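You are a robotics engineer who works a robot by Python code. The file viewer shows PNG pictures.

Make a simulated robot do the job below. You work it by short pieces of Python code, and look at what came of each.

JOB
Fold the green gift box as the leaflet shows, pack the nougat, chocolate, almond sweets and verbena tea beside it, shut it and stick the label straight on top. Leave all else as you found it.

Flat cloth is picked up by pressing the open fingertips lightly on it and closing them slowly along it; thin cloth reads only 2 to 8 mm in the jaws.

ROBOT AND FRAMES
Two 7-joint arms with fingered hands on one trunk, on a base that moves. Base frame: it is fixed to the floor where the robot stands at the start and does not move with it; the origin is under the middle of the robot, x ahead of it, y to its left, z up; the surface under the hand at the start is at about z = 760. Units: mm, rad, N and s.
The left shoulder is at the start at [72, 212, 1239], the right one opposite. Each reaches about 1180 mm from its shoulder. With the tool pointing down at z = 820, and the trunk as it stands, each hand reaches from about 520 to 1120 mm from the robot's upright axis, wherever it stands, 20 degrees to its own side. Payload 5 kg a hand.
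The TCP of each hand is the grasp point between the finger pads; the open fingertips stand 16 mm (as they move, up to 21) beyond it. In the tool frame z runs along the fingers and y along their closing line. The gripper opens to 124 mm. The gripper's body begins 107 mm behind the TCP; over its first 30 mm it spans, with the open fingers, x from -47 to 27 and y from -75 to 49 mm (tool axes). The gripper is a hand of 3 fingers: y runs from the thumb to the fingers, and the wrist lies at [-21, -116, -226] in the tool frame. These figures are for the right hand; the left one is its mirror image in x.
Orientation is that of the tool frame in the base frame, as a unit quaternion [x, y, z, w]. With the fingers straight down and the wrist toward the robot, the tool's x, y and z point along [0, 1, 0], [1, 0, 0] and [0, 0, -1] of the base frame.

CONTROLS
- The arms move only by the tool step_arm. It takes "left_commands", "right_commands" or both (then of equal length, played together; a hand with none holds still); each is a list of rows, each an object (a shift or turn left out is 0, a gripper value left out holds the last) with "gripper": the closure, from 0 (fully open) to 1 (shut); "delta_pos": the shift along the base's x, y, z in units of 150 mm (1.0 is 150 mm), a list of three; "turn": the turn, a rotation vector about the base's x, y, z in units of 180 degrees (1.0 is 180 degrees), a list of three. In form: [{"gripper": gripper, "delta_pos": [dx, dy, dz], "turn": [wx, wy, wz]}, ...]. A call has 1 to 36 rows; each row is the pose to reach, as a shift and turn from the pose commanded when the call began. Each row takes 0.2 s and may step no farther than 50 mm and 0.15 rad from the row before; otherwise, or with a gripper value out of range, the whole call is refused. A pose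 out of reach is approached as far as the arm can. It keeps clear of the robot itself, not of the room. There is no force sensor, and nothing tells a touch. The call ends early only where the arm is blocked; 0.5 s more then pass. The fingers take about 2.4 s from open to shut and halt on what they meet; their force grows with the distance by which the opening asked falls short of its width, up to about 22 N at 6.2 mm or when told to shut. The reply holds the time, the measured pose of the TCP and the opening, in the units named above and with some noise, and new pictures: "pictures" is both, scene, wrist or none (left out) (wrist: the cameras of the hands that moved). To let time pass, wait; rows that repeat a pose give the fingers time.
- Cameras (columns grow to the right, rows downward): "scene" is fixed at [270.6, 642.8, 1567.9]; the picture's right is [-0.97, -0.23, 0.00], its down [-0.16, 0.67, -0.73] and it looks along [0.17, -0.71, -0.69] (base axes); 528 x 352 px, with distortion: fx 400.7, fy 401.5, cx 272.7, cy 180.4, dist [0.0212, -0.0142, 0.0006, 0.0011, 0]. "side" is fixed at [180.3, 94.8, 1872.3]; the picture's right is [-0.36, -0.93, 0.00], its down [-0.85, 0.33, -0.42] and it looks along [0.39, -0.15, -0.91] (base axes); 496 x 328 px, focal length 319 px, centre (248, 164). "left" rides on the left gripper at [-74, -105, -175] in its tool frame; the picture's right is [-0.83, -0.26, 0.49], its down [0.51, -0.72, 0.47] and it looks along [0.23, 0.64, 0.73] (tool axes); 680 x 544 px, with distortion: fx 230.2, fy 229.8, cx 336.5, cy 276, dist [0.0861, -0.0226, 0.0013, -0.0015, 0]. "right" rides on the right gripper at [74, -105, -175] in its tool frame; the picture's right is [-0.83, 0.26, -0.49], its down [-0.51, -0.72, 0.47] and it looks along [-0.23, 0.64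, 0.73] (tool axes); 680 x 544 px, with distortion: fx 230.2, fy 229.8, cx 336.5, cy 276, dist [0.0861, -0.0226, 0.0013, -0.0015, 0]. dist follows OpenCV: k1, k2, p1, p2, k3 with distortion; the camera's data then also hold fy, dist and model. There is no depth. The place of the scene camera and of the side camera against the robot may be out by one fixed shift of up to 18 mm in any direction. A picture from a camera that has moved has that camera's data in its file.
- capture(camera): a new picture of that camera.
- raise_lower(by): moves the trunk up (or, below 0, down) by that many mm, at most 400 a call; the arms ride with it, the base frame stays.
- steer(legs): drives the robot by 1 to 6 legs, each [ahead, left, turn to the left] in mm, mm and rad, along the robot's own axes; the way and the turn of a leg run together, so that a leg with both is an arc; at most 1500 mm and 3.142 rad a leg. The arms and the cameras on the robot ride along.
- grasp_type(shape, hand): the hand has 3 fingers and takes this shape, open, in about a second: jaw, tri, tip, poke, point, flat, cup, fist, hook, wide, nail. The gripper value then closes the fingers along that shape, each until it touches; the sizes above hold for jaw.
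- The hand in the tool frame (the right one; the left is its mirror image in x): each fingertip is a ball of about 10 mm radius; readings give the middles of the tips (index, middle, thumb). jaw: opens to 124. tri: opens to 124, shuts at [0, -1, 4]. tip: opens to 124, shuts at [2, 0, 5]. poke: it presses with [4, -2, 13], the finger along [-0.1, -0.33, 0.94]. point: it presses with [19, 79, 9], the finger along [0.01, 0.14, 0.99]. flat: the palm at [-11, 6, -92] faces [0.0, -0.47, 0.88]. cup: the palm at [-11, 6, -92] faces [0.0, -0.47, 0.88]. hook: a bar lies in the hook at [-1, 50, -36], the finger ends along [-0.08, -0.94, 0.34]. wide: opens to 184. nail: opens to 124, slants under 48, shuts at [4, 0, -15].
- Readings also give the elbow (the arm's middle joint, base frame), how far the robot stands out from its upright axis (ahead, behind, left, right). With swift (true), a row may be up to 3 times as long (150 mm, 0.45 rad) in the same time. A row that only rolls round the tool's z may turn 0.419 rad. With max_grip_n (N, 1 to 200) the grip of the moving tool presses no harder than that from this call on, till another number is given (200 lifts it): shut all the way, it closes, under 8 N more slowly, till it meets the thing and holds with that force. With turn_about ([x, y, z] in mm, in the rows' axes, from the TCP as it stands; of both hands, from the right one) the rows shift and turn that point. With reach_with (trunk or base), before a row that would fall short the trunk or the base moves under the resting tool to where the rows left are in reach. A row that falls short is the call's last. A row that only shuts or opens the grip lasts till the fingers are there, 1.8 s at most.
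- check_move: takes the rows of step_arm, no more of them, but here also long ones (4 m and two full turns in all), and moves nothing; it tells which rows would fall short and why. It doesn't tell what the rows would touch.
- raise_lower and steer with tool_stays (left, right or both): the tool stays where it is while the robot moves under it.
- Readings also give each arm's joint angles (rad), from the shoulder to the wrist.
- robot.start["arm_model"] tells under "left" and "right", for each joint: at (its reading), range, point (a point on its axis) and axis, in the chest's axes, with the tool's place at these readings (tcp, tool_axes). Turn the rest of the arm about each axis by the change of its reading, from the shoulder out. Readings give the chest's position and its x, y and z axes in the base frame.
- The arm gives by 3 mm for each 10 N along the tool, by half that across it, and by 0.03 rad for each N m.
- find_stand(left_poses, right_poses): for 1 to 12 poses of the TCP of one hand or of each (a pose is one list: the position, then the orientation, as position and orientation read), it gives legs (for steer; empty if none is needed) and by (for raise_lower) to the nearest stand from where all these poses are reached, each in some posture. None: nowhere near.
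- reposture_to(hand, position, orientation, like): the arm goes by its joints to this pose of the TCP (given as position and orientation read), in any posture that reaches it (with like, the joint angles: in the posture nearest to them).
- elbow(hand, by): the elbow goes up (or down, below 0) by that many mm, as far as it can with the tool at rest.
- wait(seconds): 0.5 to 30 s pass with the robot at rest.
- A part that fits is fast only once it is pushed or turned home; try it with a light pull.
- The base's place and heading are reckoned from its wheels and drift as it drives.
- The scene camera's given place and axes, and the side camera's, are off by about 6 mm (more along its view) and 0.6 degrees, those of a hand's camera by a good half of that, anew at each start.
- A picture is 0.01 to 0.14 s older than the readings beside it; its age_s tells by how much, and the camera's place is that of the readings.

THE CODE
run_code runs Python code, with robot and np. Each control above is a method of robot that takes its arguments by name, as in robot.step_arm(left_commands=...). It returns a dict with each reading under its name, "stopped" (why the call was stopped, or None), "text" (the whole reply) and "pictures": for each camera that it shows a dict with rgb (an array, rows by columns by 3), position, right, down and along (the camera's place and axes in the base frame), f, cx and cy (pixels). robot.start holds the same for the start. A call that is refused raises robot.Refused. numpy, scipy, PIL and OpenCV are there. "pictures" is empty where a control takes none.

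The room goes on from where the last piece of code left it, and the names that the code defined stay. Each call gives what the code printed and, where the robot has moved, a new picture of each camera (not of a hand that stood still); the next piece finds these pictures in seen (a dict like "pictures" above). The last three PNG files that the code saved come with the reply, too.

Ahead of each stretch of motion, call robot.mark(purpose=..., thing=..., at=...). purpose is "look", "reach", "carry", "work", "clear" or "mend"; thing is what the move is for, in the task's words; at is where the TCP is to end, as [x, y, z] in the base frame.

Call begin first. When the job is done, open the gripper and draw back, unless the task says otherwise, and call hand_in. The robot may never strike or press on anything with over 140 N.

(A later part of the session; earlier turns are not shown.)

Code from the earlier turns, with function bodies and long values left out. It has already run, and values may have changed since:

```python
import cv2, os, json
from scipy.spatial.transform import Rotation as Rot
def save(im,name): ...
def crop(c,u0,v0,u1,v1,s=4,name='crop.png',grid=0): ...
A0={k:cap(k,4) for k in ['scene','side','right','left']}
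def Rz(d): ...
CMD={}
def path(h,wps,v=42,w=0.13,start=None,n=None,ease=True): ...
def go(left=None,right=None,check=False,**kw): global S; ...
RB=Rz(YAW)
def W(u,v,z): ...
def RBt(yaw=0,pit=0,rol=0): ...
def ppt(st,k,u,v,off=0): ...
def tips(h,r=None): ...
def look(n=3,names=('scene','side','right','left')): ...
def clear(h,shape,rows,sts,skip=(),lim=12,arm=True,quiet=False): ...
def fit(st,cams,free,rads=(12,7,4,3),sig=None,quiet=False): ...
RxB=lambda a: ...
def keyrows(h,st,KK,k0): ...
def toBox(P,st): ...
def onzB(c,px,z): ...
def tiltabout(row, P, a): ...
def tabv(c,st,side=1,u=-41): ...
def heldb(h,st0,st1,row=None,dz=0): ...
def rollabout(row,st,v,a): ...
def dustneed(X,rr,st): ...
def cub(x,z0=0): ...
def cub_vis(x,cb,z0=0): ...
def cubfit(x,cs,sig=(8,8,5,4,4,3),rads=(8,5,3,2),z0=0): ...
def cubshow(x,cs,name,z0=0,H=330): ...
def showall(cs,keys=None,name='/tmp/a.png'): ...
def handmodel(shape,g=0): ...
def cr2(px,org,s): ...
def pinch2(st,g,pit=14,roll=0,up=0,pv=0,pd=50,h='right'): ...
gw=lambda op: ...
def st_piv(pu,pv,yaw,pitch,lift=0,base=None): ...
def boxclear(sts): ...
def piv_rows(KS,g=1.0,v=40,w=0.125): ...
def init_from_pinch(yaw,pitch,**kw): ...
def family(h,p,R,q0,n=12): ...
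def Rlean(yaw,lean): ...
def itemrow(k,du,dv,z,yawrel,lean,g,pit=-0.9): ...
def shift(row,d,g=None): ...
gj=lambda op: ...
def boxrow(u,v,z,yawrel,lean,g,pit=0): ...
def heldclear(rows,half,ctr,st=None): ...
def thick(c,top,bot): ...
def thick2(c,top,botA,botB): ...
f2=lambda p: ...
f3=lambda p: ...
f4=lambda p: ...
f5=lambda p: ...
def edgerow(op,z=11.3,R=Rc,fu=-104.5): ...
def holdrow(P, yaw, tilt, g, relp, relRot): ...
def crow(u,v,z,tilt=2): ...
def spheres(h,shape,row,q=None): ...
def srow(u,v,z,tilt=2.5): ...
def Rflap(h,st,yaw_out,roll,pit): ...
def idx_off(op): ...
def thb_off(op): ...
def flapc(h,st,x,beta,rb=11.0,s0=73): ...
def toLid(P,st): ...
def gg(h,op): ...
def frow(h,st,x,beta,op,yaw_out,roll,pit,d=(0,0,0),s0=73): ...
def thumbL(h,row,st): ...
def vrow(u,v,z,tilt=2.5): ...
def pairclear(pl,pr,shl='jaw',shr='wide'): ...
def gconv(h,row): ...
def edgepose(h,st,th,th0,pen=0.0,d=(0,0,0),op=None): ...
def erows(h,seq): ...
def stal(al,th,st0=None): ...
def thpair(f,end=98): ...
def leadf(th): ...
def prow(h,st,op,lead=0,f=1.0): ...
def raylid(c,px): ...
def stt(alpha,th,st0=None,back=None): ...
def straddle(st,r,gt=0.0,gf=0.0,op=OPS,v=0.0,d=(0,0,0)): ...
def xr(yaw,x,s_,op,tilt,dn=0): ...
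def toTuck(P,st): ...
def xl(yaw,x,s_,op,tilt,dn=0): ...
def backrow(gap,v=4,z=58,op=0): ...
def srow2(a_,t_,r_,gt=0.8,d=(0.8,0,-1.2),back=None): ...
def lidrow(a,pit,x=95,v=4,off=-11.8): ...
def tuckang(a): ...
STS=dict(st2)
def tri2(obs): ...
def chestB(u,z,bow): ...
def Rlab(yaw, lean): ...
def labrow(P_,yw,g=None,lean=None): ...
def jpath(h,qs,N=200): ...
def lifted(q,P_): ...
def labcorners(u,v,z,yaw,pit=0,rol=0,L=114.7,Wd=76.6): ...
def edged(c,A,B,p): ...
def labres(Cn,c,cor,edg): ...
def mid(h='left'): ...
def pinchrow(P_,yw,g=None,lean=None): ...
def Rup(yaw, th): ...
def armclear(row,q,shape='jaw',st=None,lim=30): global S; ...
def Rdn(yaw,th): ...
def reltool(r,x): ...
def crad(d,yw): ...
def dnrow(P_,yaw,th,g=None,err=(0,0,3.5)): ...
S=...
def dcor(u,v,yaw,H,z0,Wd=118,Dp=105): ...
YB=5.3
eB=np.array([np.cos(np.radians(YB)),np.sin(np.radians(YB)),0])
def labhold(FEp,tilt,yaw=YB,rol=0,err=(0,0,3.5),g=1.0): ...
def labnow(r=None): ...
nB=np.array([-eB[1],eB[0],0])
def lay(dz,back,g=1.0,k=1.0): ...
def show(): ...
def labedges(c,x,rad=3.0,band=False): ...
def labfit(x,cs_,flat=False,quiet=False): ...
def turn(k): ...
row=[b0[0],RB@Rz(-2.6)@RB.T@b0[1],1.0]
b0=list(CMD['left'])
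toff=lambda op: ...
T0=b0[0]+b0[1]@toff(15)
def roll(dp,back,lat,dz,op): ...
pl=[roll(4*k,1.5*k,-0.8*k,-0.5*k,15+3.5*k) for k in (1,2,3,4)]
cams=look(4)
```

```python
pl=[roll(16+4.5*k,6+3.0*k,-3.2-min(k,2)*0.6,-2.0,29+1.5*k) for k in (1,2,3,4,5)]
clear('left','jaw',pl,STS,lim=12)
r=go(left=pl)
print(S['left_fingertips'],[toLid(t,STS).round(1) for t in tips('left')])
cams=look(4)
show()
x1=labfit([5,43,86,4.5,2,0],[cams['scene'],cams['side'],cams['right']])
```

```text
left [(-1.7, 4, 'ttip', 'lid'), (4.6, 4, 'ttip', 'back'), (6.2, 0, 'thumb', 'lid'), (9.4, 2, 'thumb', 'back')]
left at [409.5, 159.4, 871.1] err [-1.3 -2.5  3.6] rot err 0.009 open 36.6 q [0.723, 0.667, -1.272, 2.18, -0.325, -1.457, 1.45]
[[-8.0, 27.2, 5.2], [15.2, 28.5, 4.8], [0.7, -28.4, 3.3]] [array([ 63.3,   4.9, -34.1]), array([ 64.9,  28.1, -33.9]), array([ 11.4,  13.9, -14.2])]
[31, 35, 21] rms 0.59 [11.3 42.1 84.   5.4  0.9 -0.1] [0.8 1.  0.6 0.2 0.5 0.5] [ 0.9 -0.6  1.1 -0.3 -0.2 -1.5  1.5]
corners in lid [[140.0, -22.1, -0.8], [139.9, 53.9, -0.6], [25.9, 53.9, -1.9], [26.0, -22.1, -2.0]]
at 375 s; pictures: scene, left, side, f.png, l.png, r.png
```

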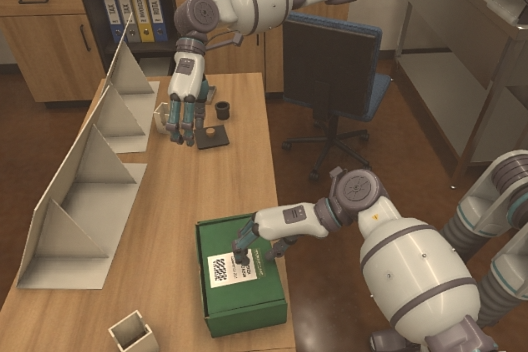

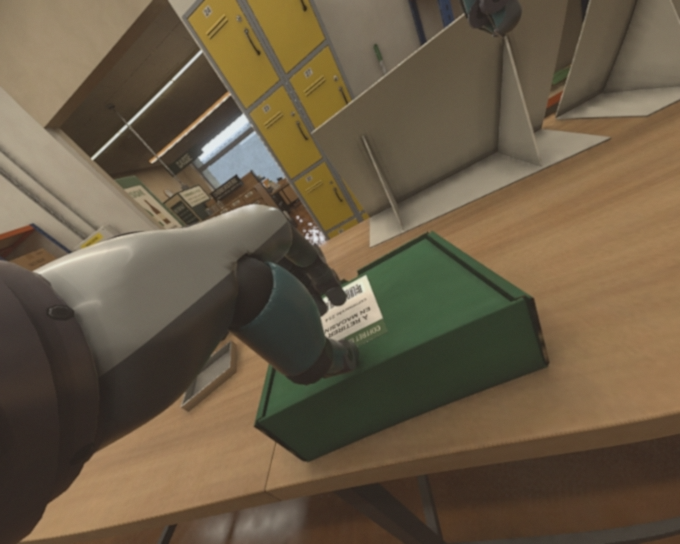

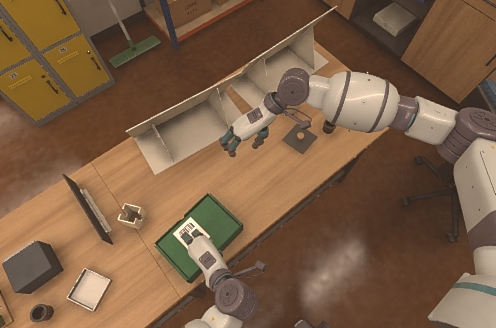

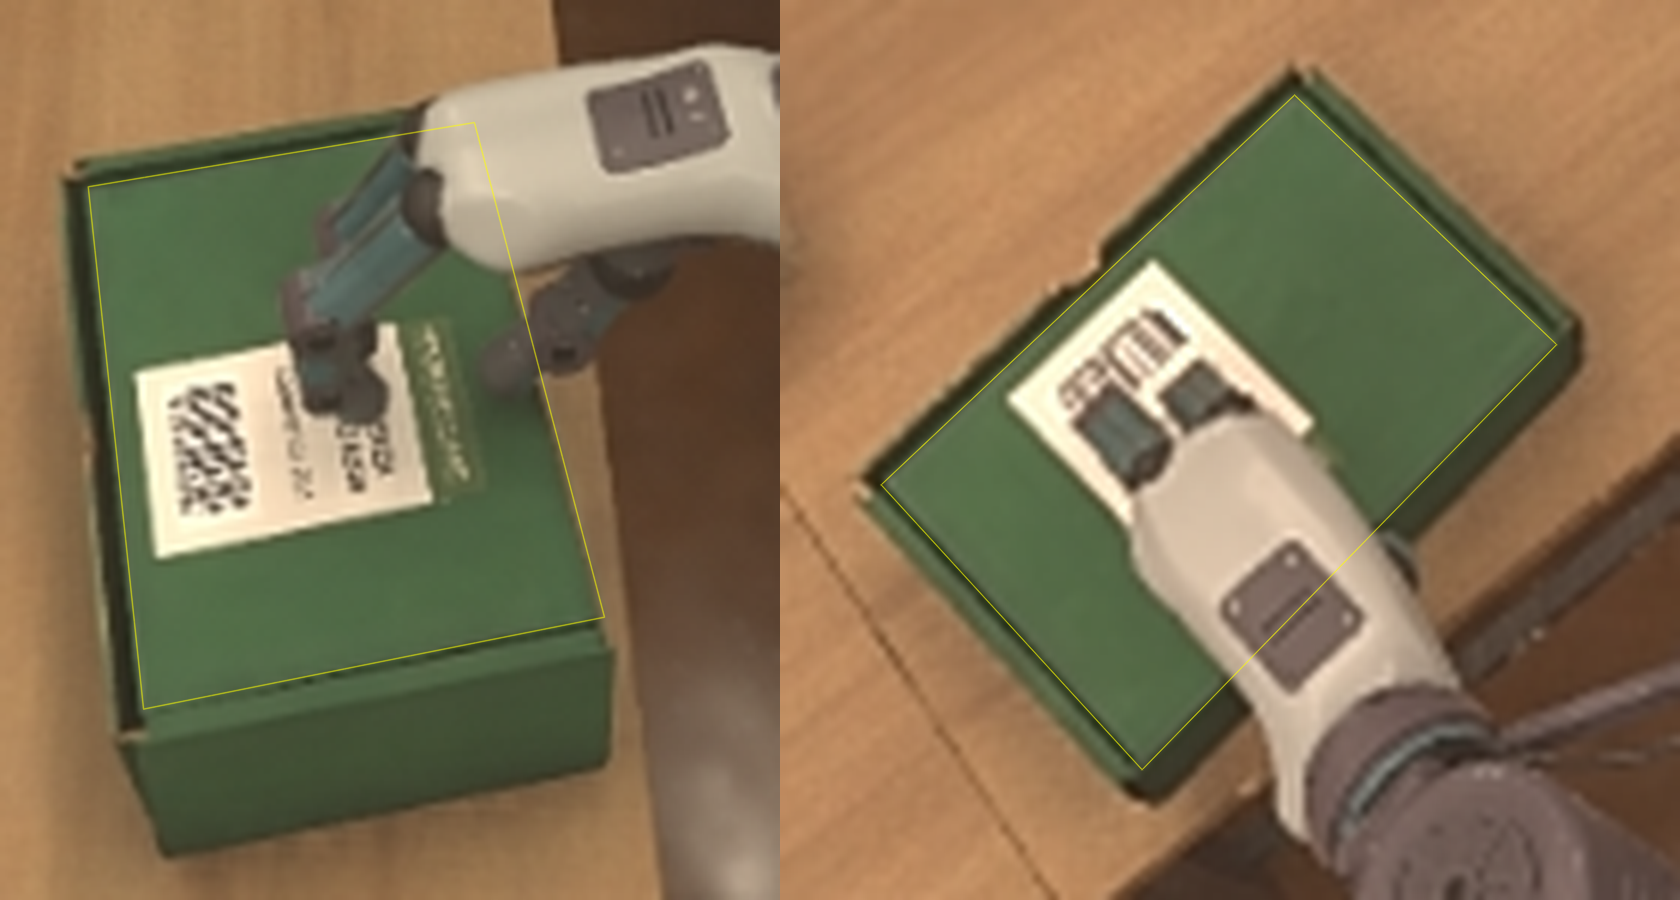

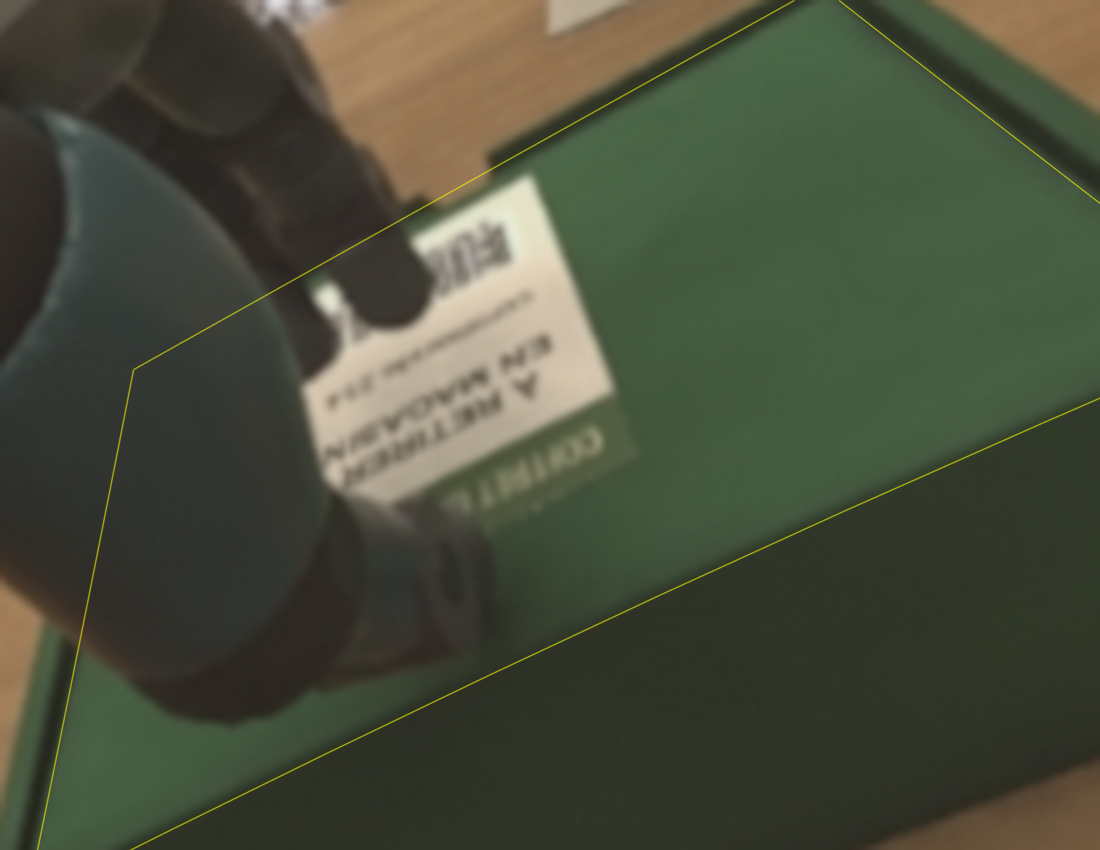

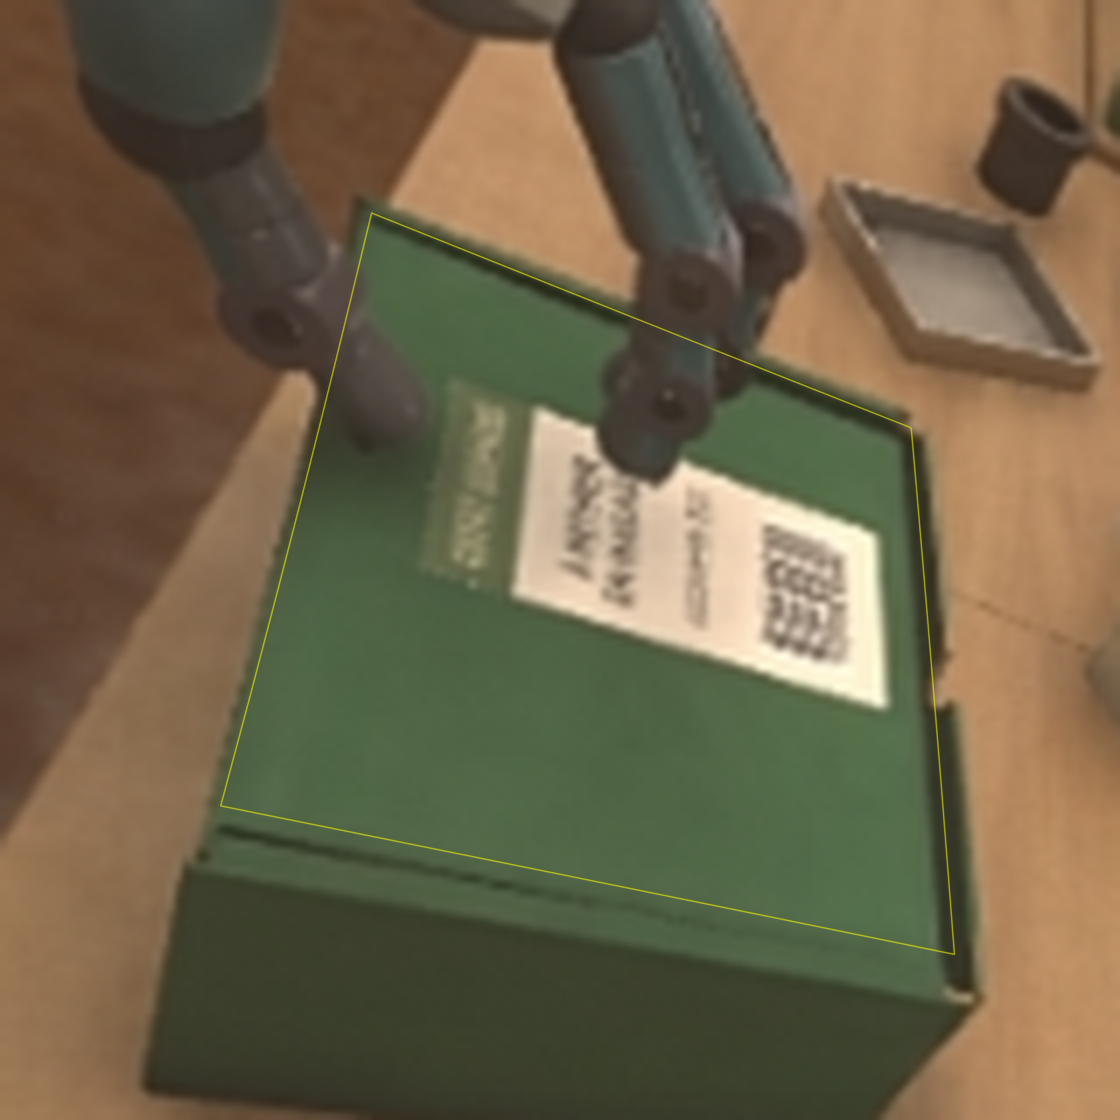

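```python
LABFLAT=x1
PIT=-7
def prow(x,v,h,g=1.0):
    R=RBt(YB,PIT); P_=ppt(STS,'lid',-158.5-x,v,-h)
    return [W(*(P_-[0,0,3.6]))-R@np.array([2,-1,3.6]),R,g]
pl=path('left',[[CMD['left'][0]+[0,0,7],None,0.8],prow(75,16,27),prow(83,16,18)],v=14,w=0.09)
for x in pl[1:]: x[2]=1.0
pl+=[prow(83,16,13),prow(83,16,9.5),prow(83,16,7),prow(83,16,7)]
print(len(pl))
q=np.array(S['left_joint angles'])
for row in pl:
    nm,X,rr,q=spheres('left','jaw',row,q)
i=nm.index('cam'); print(q.round(2),'camera to forearm',min(np.linalg.norm(X[i]-X[j])-rr[i]-rr[j] for j in range(len(nm)) if nm[j]=='forearm'))
pairclear(pl,[CMD['right']])
robot.mark(purpose='work',thing='press the label on the lid',at=pl[-1][0].tolist())
r=go(left=pl)
print(S['left_fingertips'],[toLid(t,STS).round(1) for t in tips('left')])
cams=look(4)
show()
```

```text
10
[ 0.8  0.6 -1.2  2.   0.1 -1.5  1.3] camera to forearm 118.0726952712748
pair (213, 4, 'index', 'itip') [ 0.8  0.6 -1.2  2.   0.1 -1.5  1.3] [ 1.1  1.  -0.9  1.7  1.8 -1.  -0.8]
left at [449.5, 178.0, 857.7] err [-2.3 -2.   7.9] rot err 0.003 open 0.1 q [0.82, 0.604, -1.168, 2.047, 0.063, -1.494, 1.299]
[[-8.4, 5.0, 3.6], [15.8, 1.5, 2.8], [1.4, -7.2, 1.9]] [array([ 86. ,   4.7, -12.1]), array([ 82.5,  28.9, -12.4]), array([ 73.7,  14.5, -12.2])]
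at 377 s; pictures: scene, left, side, f.png, l.png, r.png
```

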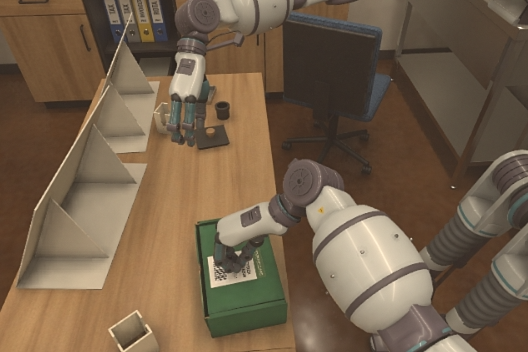

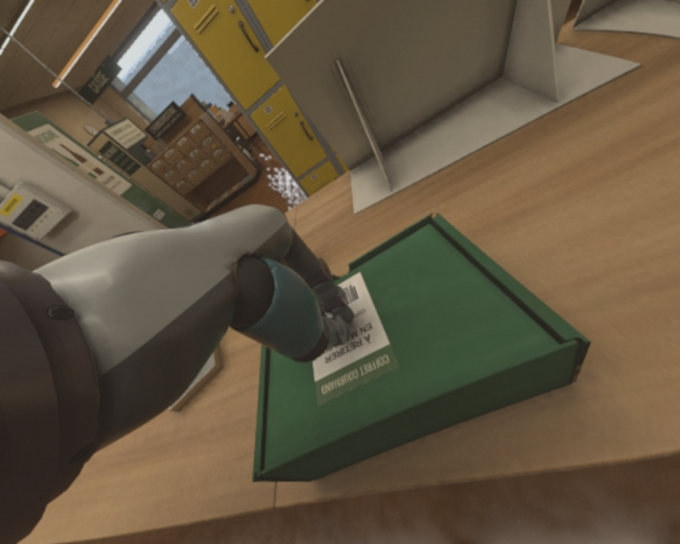

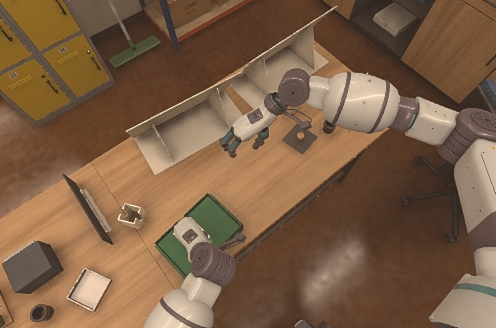

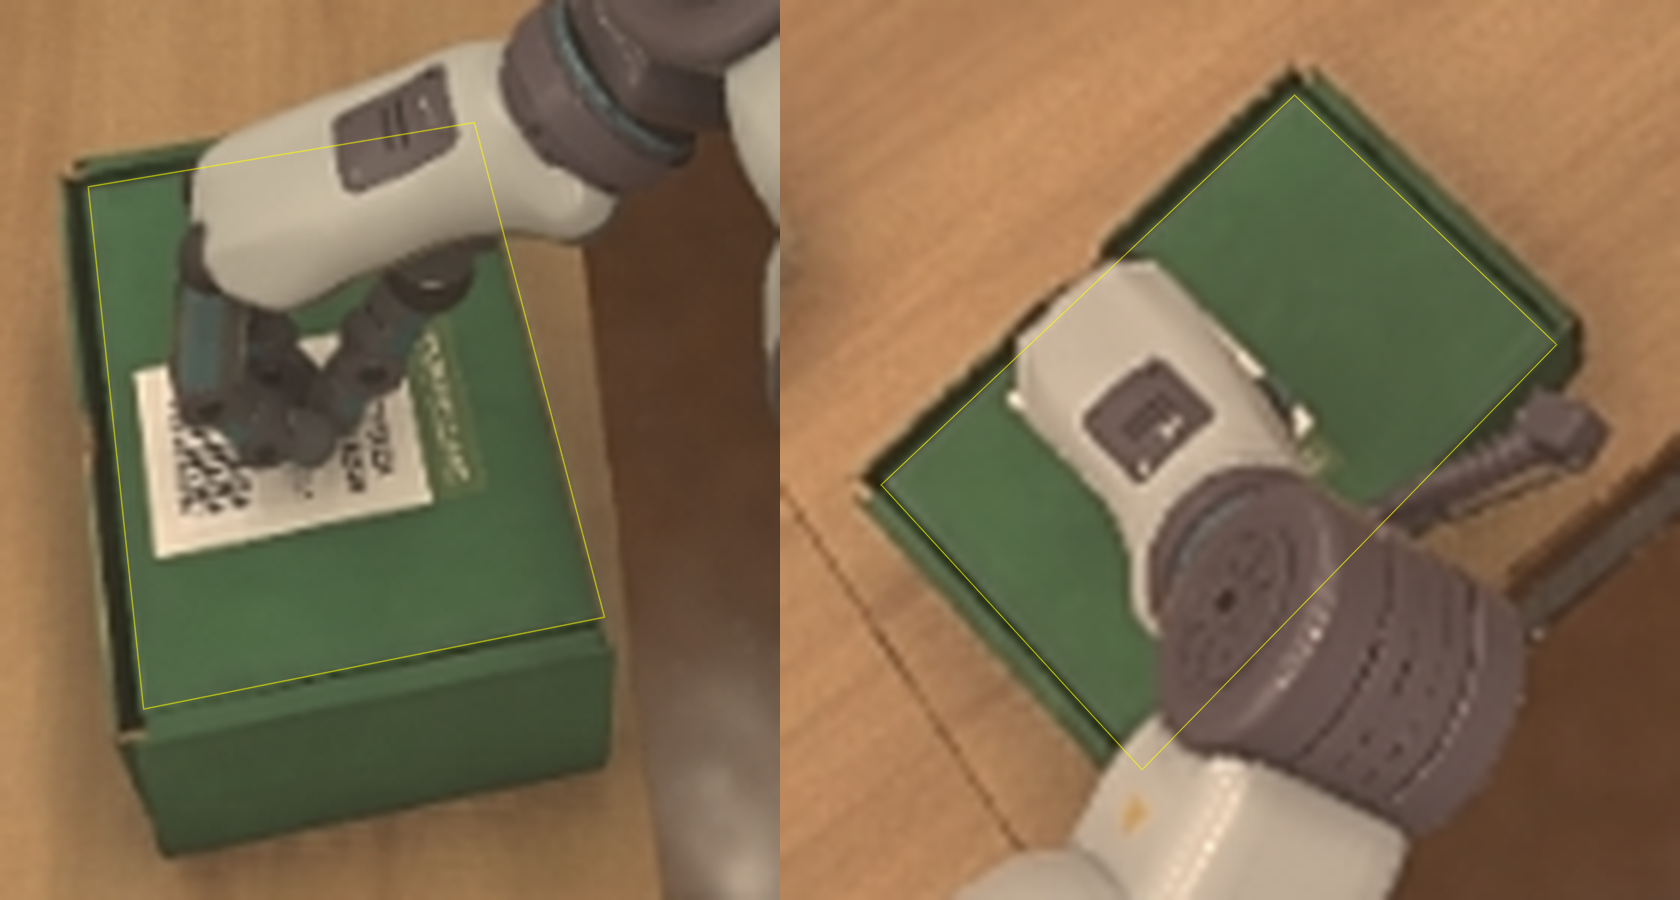

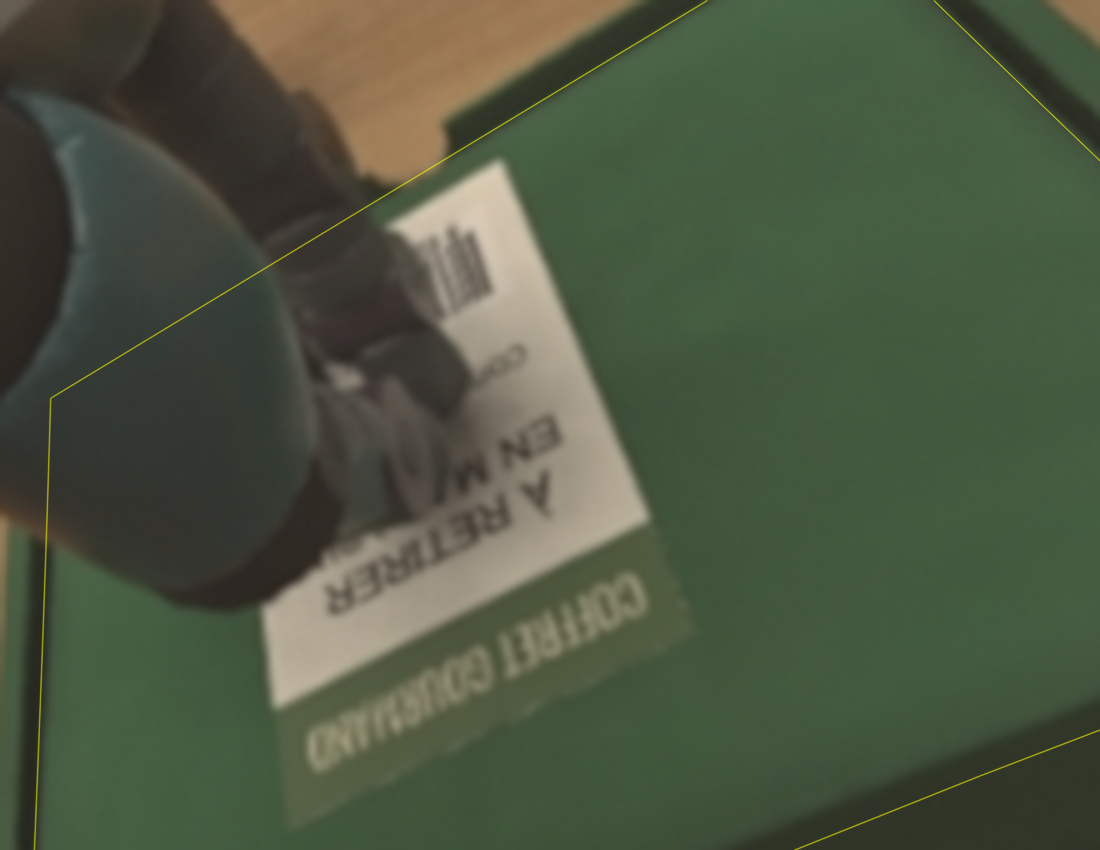

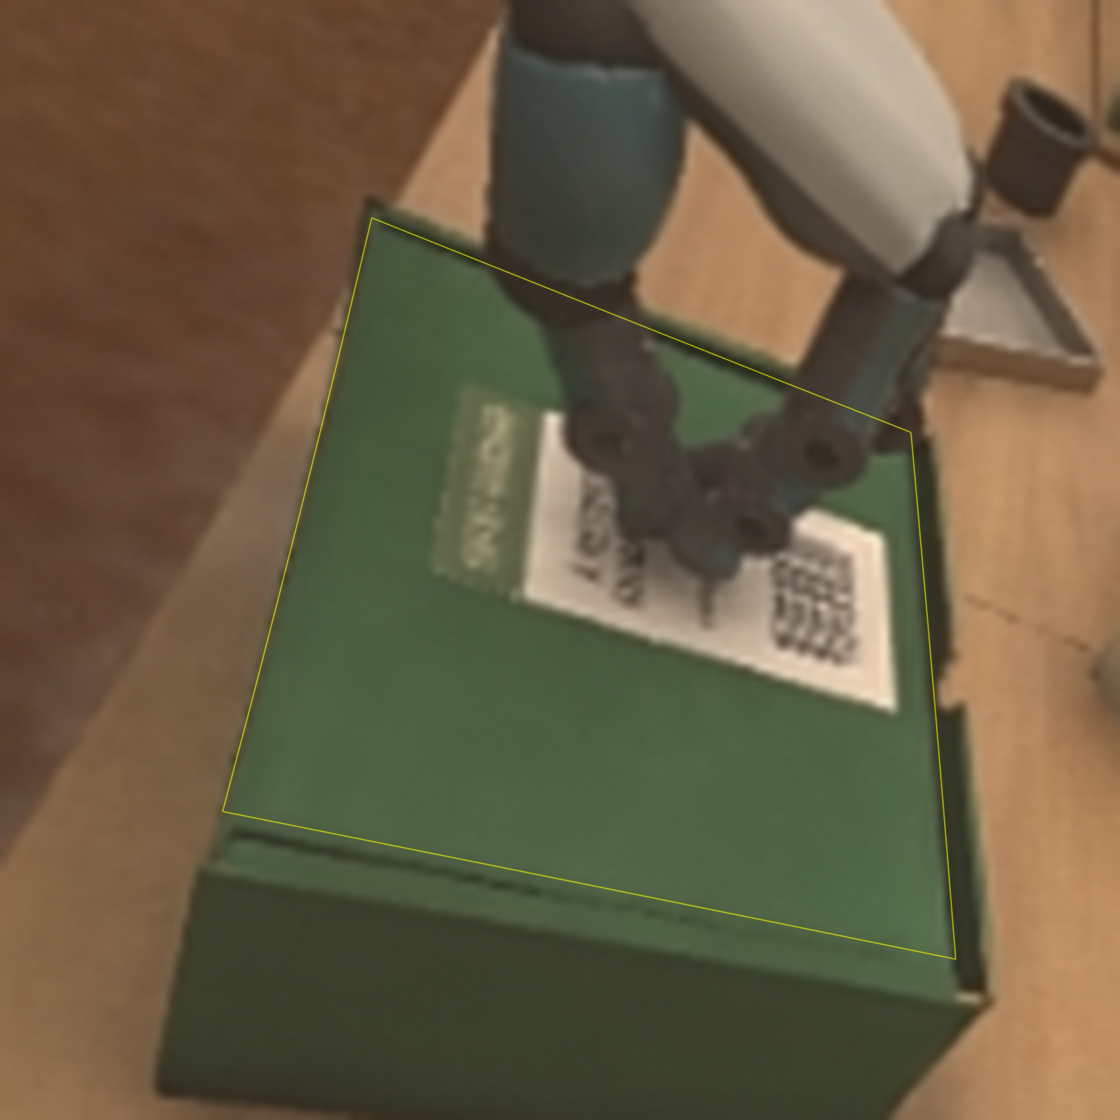

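```python
robot.mark(purpose='work',thing='press the label on the lid',at=prow(124,16,8)[0].tolist())
pl=[prow(83,16,7),prow(83,16,16),prow(92,16,22),prow(116,16,22),prow(124,16,16),prow(124,16,10.5),prow(124,16,7.5),prow(124,16,7.5),prow(124,16,7.5)]
r=go(left=pl)
print([toLid(t,STS).round(1) for t in tips('left')])
robot.mark(purpose='work',thing='press the label on the lid',at=prow(46,16,8)[0].tolist())
pl=[prow(124,16,16),prow(114,16,23),prow(85,16,25),prow(56,16,23),prow(46,16,17),prow(46,16,11),prow(46,16,7.5),prow(46,16,7.5),prow(46,16,7.5)]
if not r['stopped']: r=go(left=pl)
print([toLid(t,STS).round(1) for t in tips('left')])
cams=look(4)
show()
```

```text
left at [488.3, 195.0, 856.7] err [-0.6 -2.5  6.6] rot err 0.009 open 0.1 q [0.855, 0.585, -1.148, 1.957, 0.094, -1.438, 1.265]
[array([128.5,   2.7, -10.5]), array([126. ,  27.3, -11.5]), array([118. ,  11.8, -11.3])]
left at [417.9, 164.0, 858.4] err [-0.4 -0.3  7.9] rot err 0.006 open 0.1 q [0.787, 0.618, -1.19, 2.117, 0.024, -1.543, 1.326]
[array([ 51.5,   4.6, -11.8]), array([ 49.4,  29.2, -14. ]), array([ 41.1,  13.7, -12.6])]
at 381 s; pictures: scene, left, side, f.png, l.png, r.png
```

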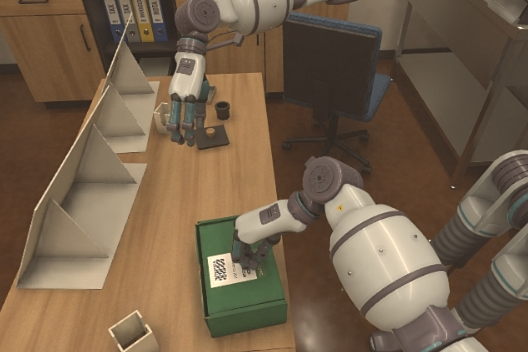

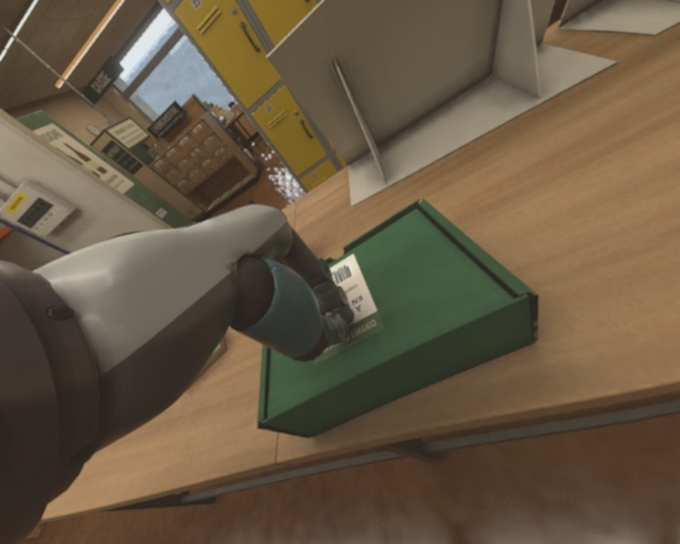

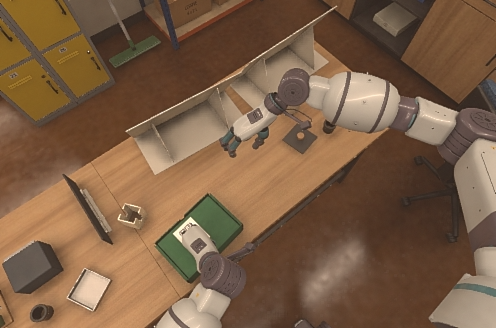

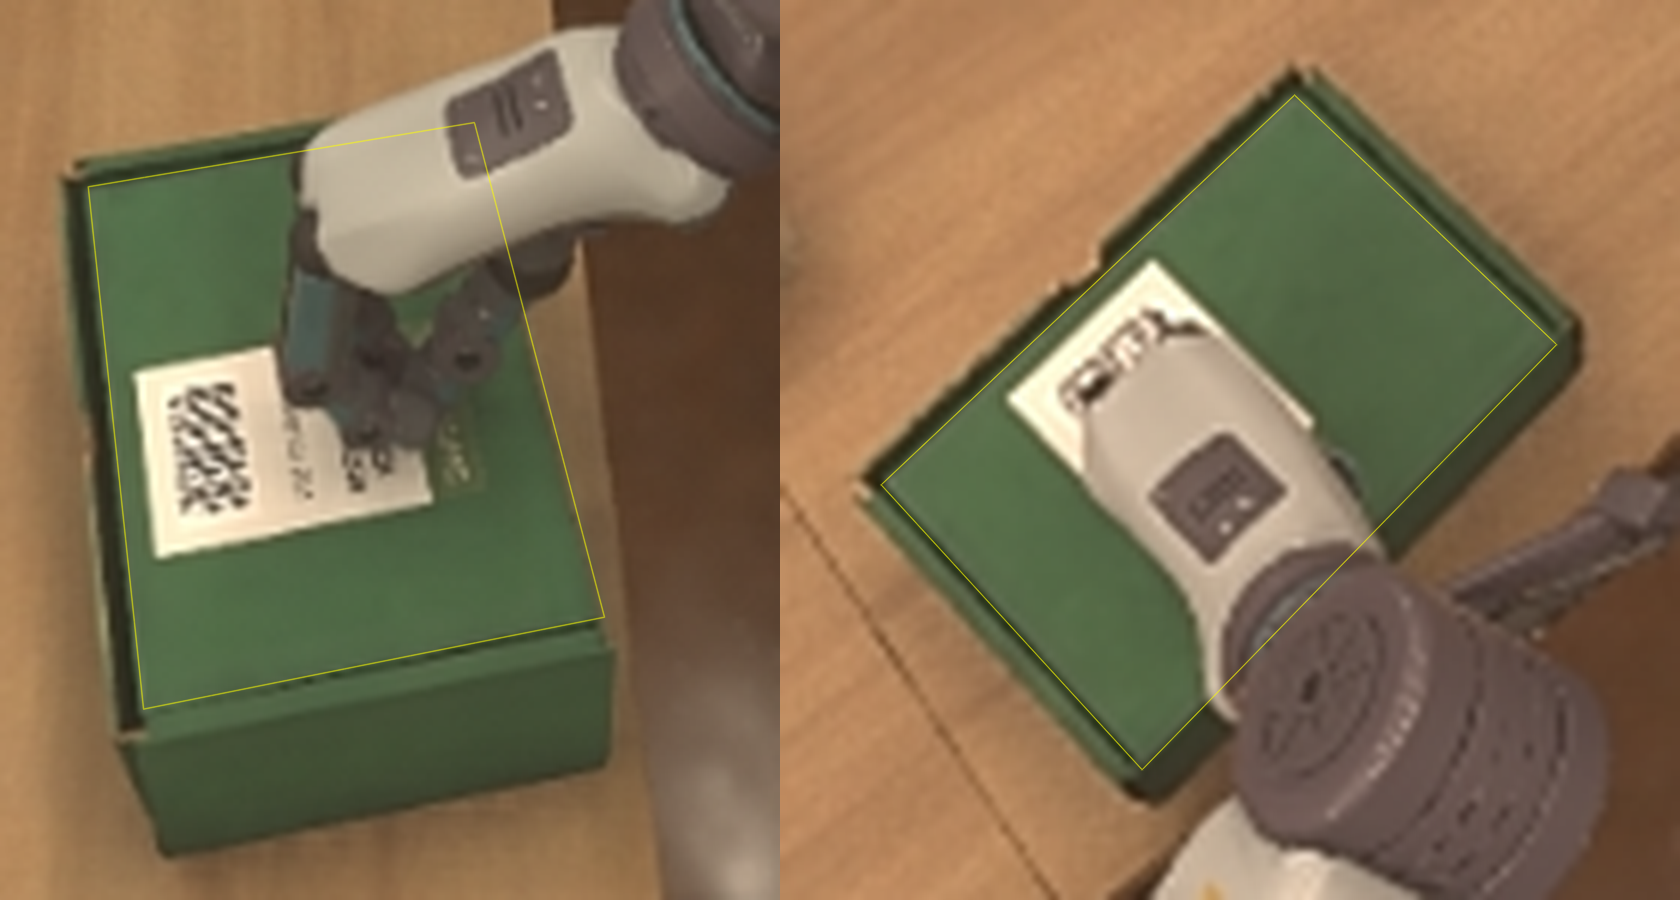

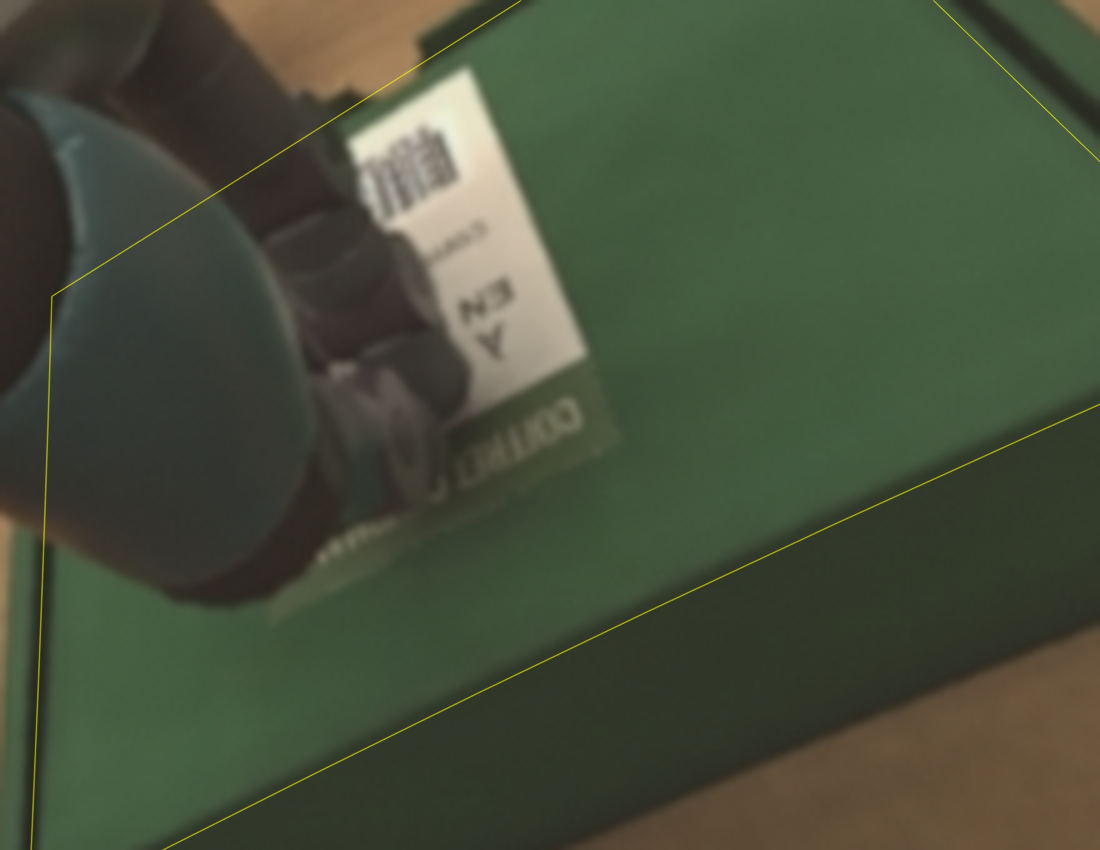

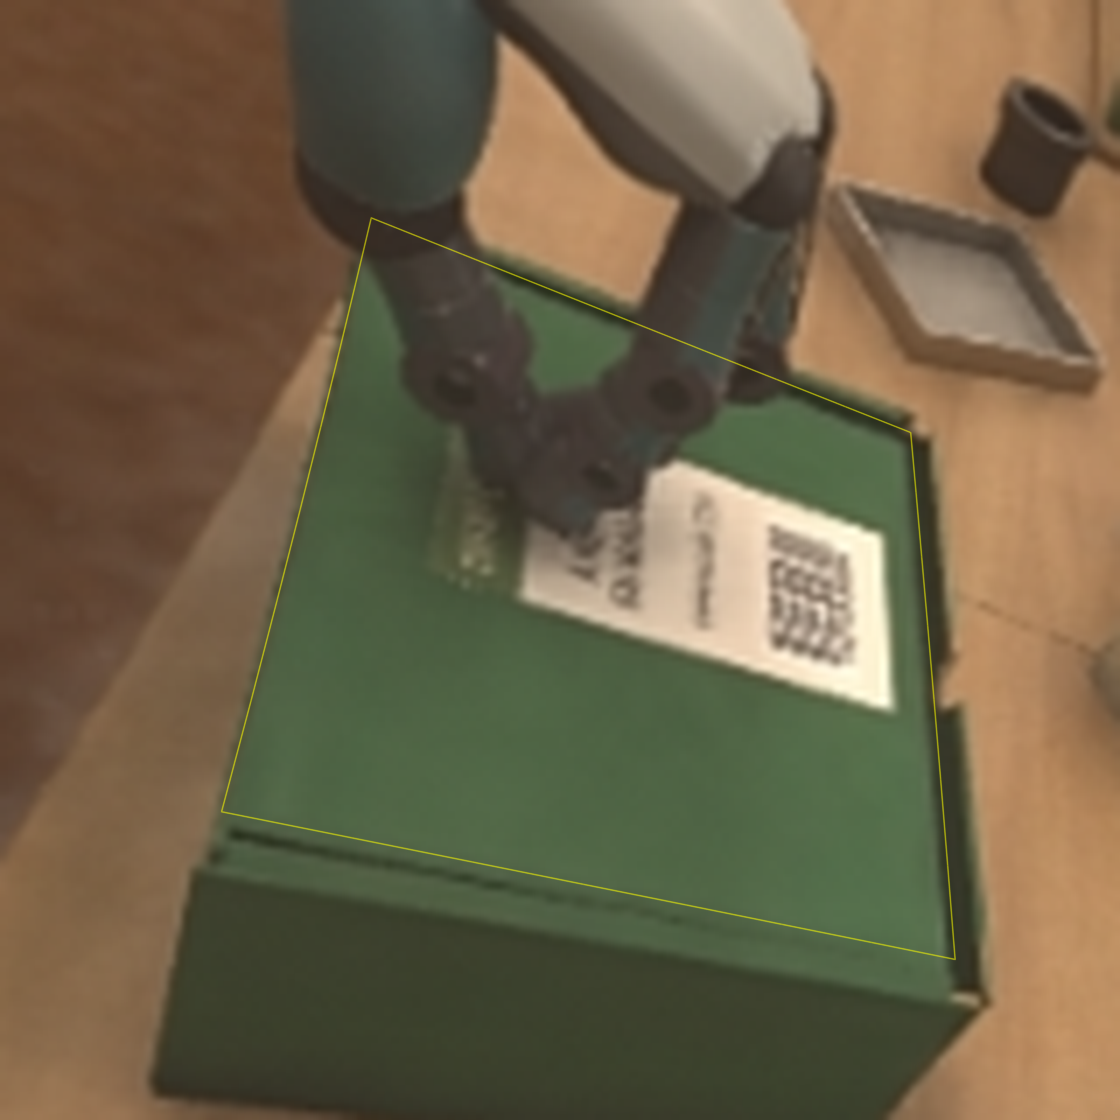

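```python
CP=cams
pl=[prow(46,16,10.3),prow(43.5,16,10.3),prow(40.5,16,10.3),prow(38,16,10.3)]
r=go(left=pl)
print([toLid(t,STS).round(1) for t in tips('left')])
robot.mark(purpose='clear',thing='label and gift box',at=W(-60,300,260).tolist())
pl=[prow(38,16,18),prow(34,24,45,0.85),prow(26,45,80,0.7)]
r=go(left=pl)
cams=look(4)
x2=labfit(LABFLAT,[cams['scene'],cams['side'],cams['right']],flat=True)
print(LABFLAT.round(1))
st3=fit(STS,[cams['scene'],cams['side'],cams['right']],['u','v','yaw'],rads=(6,4,3))
def flick(c0,c1,box,s): return np.hstack([crop(c0,*box,s,None),crop(c1,*box,s,None)])
save(flick(CP['scene'],cams['scene'],(185,195,315,345),6),'f.png')
save(crop(cams['left'],200,180,600,500,3,None),'l.png')
```

```text
left at [412.1, 160.2, 859.0] err [ 1.  -0.7  5.7] rot err 0.006 open 0.1 q [0.778, 0.62, -1.192, 2.133, 0.012, -1.553, 1.33]
[array([ 44.7,   3.6, -12.4]), array([ 42.5,  28.2, -14.6]), array([ 34.5,  14.4, -12.8])]
left at [387.9, 181.1, 927.5] err [-0.3 -1.2  4.4] rot err 0.006 open 19.0 q [0.824, 0.686, -1.136, 2.278, 0.11, -1.653, 1.304]
[32, 25, 36] rms 0.52 [11.6 42.7 84.2  5.3  0.6  0.1] [0.8 0.9 0.2 0.2 0.2 0.2] [ 0.8 -0.5  0.9 -0.  -0.3 -1.1  1. ]
corners in lid [[140.3, -21.5, -1.1], [140.3, 54.5, -1.2], [26.3, 54.5, -1.9], [26.3, -21.5, -1.7]]
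[11.3 42.1 84.   5.4  0.9 -0.1]
[144, 195, 138] rms 1.01 {'u': '7.7(0.1)', 'v': '26.6(0.2)', 'yaw': '5.0(0.1)'}
at 384 s; pictures: scene, left, side, f.png, l.png
```

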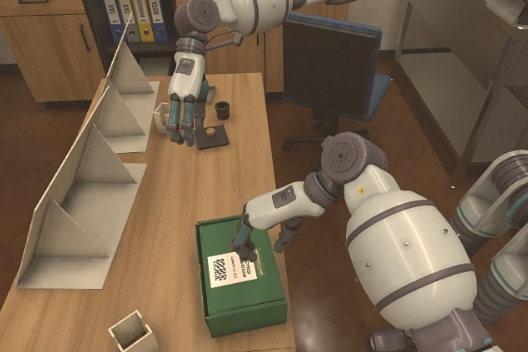

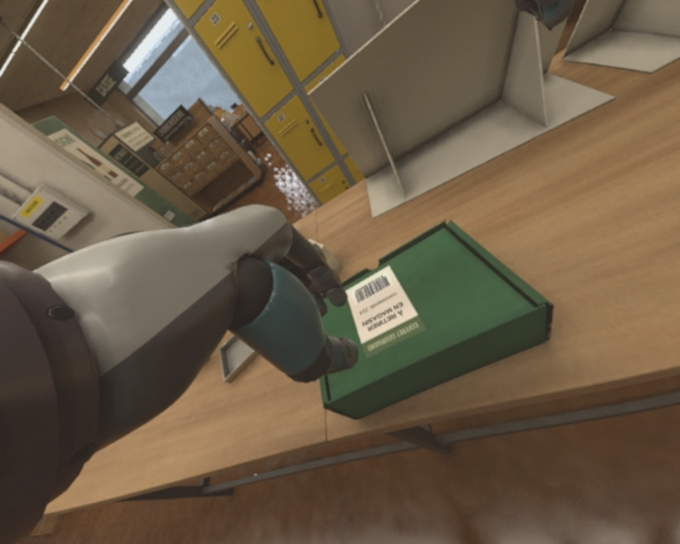

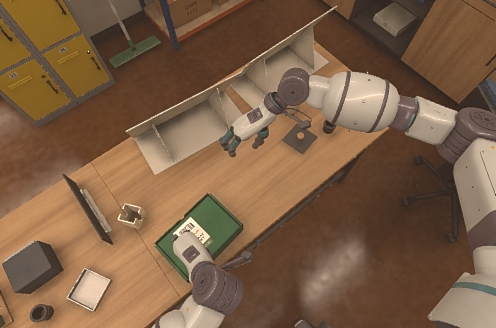

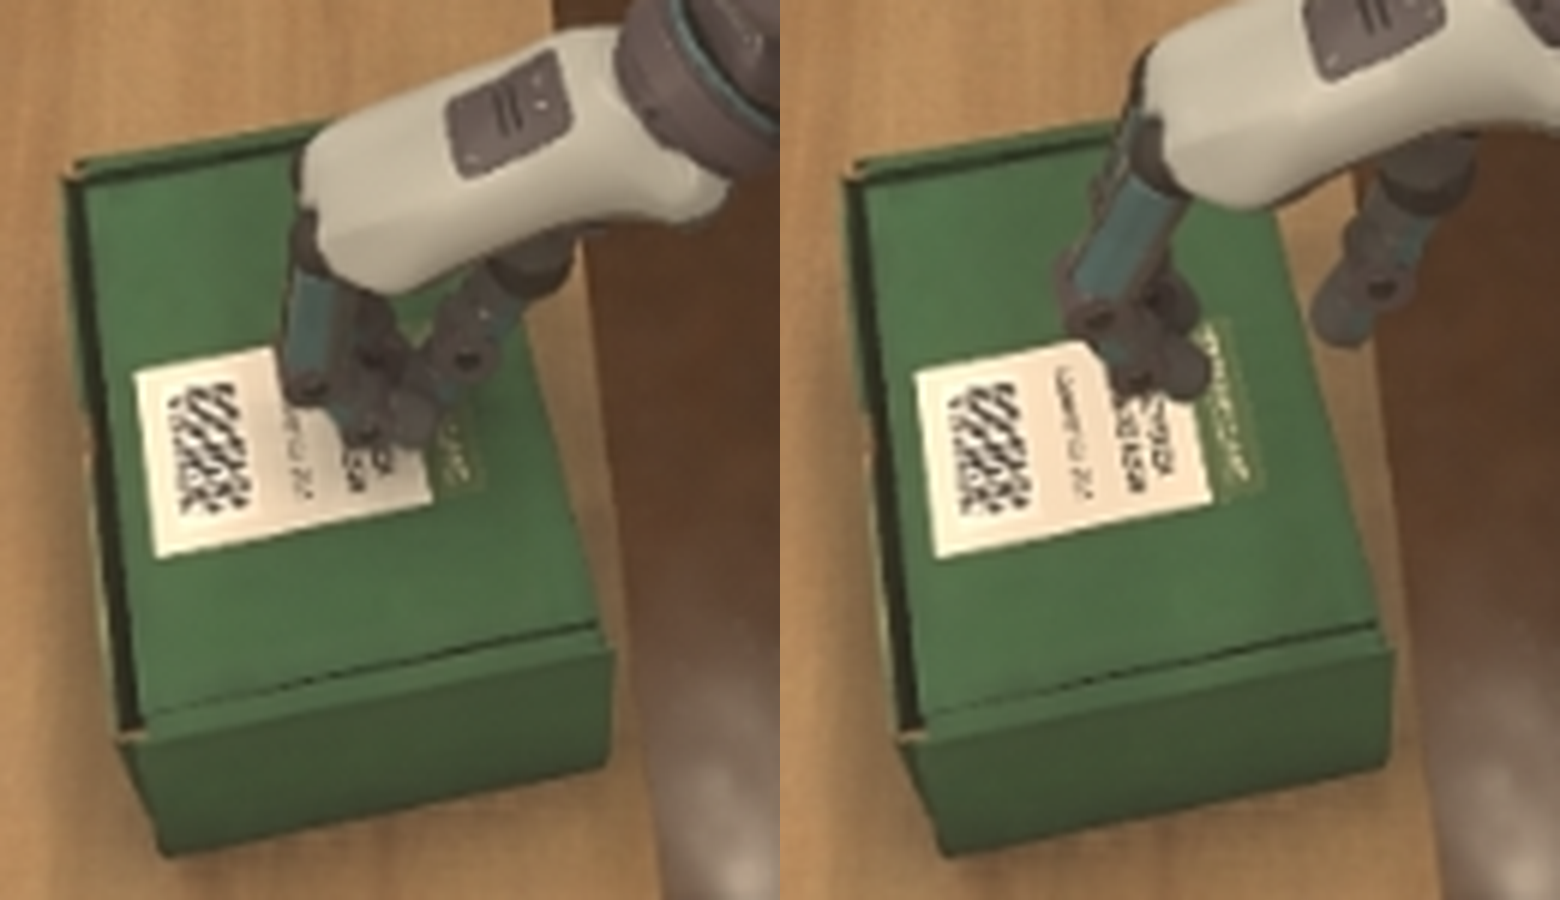

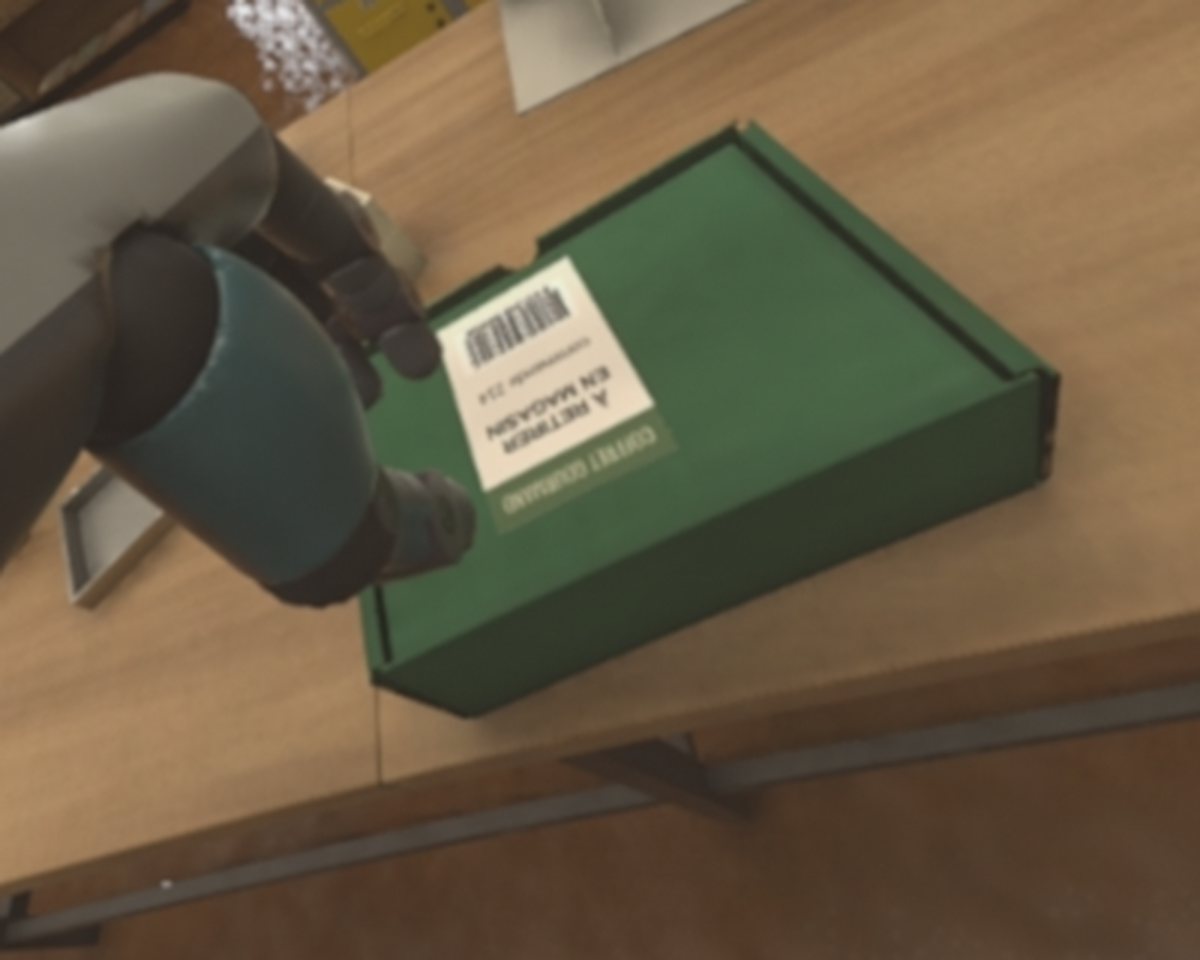

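```python
CE_=cams
def duo(c0,c1,s=3):
    g0=cv2.cvtColor(c0['rgb'],cv2.COLOR_RGB2GRAY); g1=cv2.cvtColor(c1['rgb'],cv2.COLOR_RGB2GRAY)
    im=np.dstack([g0,g1,g1]); return cv2.resize(np.clip(im*1.4,0,255).astype(np.uint8),None,fx=s,fy=s,interpolation=cv2.INTER_CUBIC)
save(duo(A0['side'],cams['side']),'f.png'); save(duo(A0['scene'],cams['scene']),'l.png')
save(np.vstack([crop(A0['side'],0,0,496,328,2,None),crop(cams['side'],0,0,496,328,2,None)]),'r.png')
```

```text
at 384 s; pictures: f.png, l.png, r.png
```

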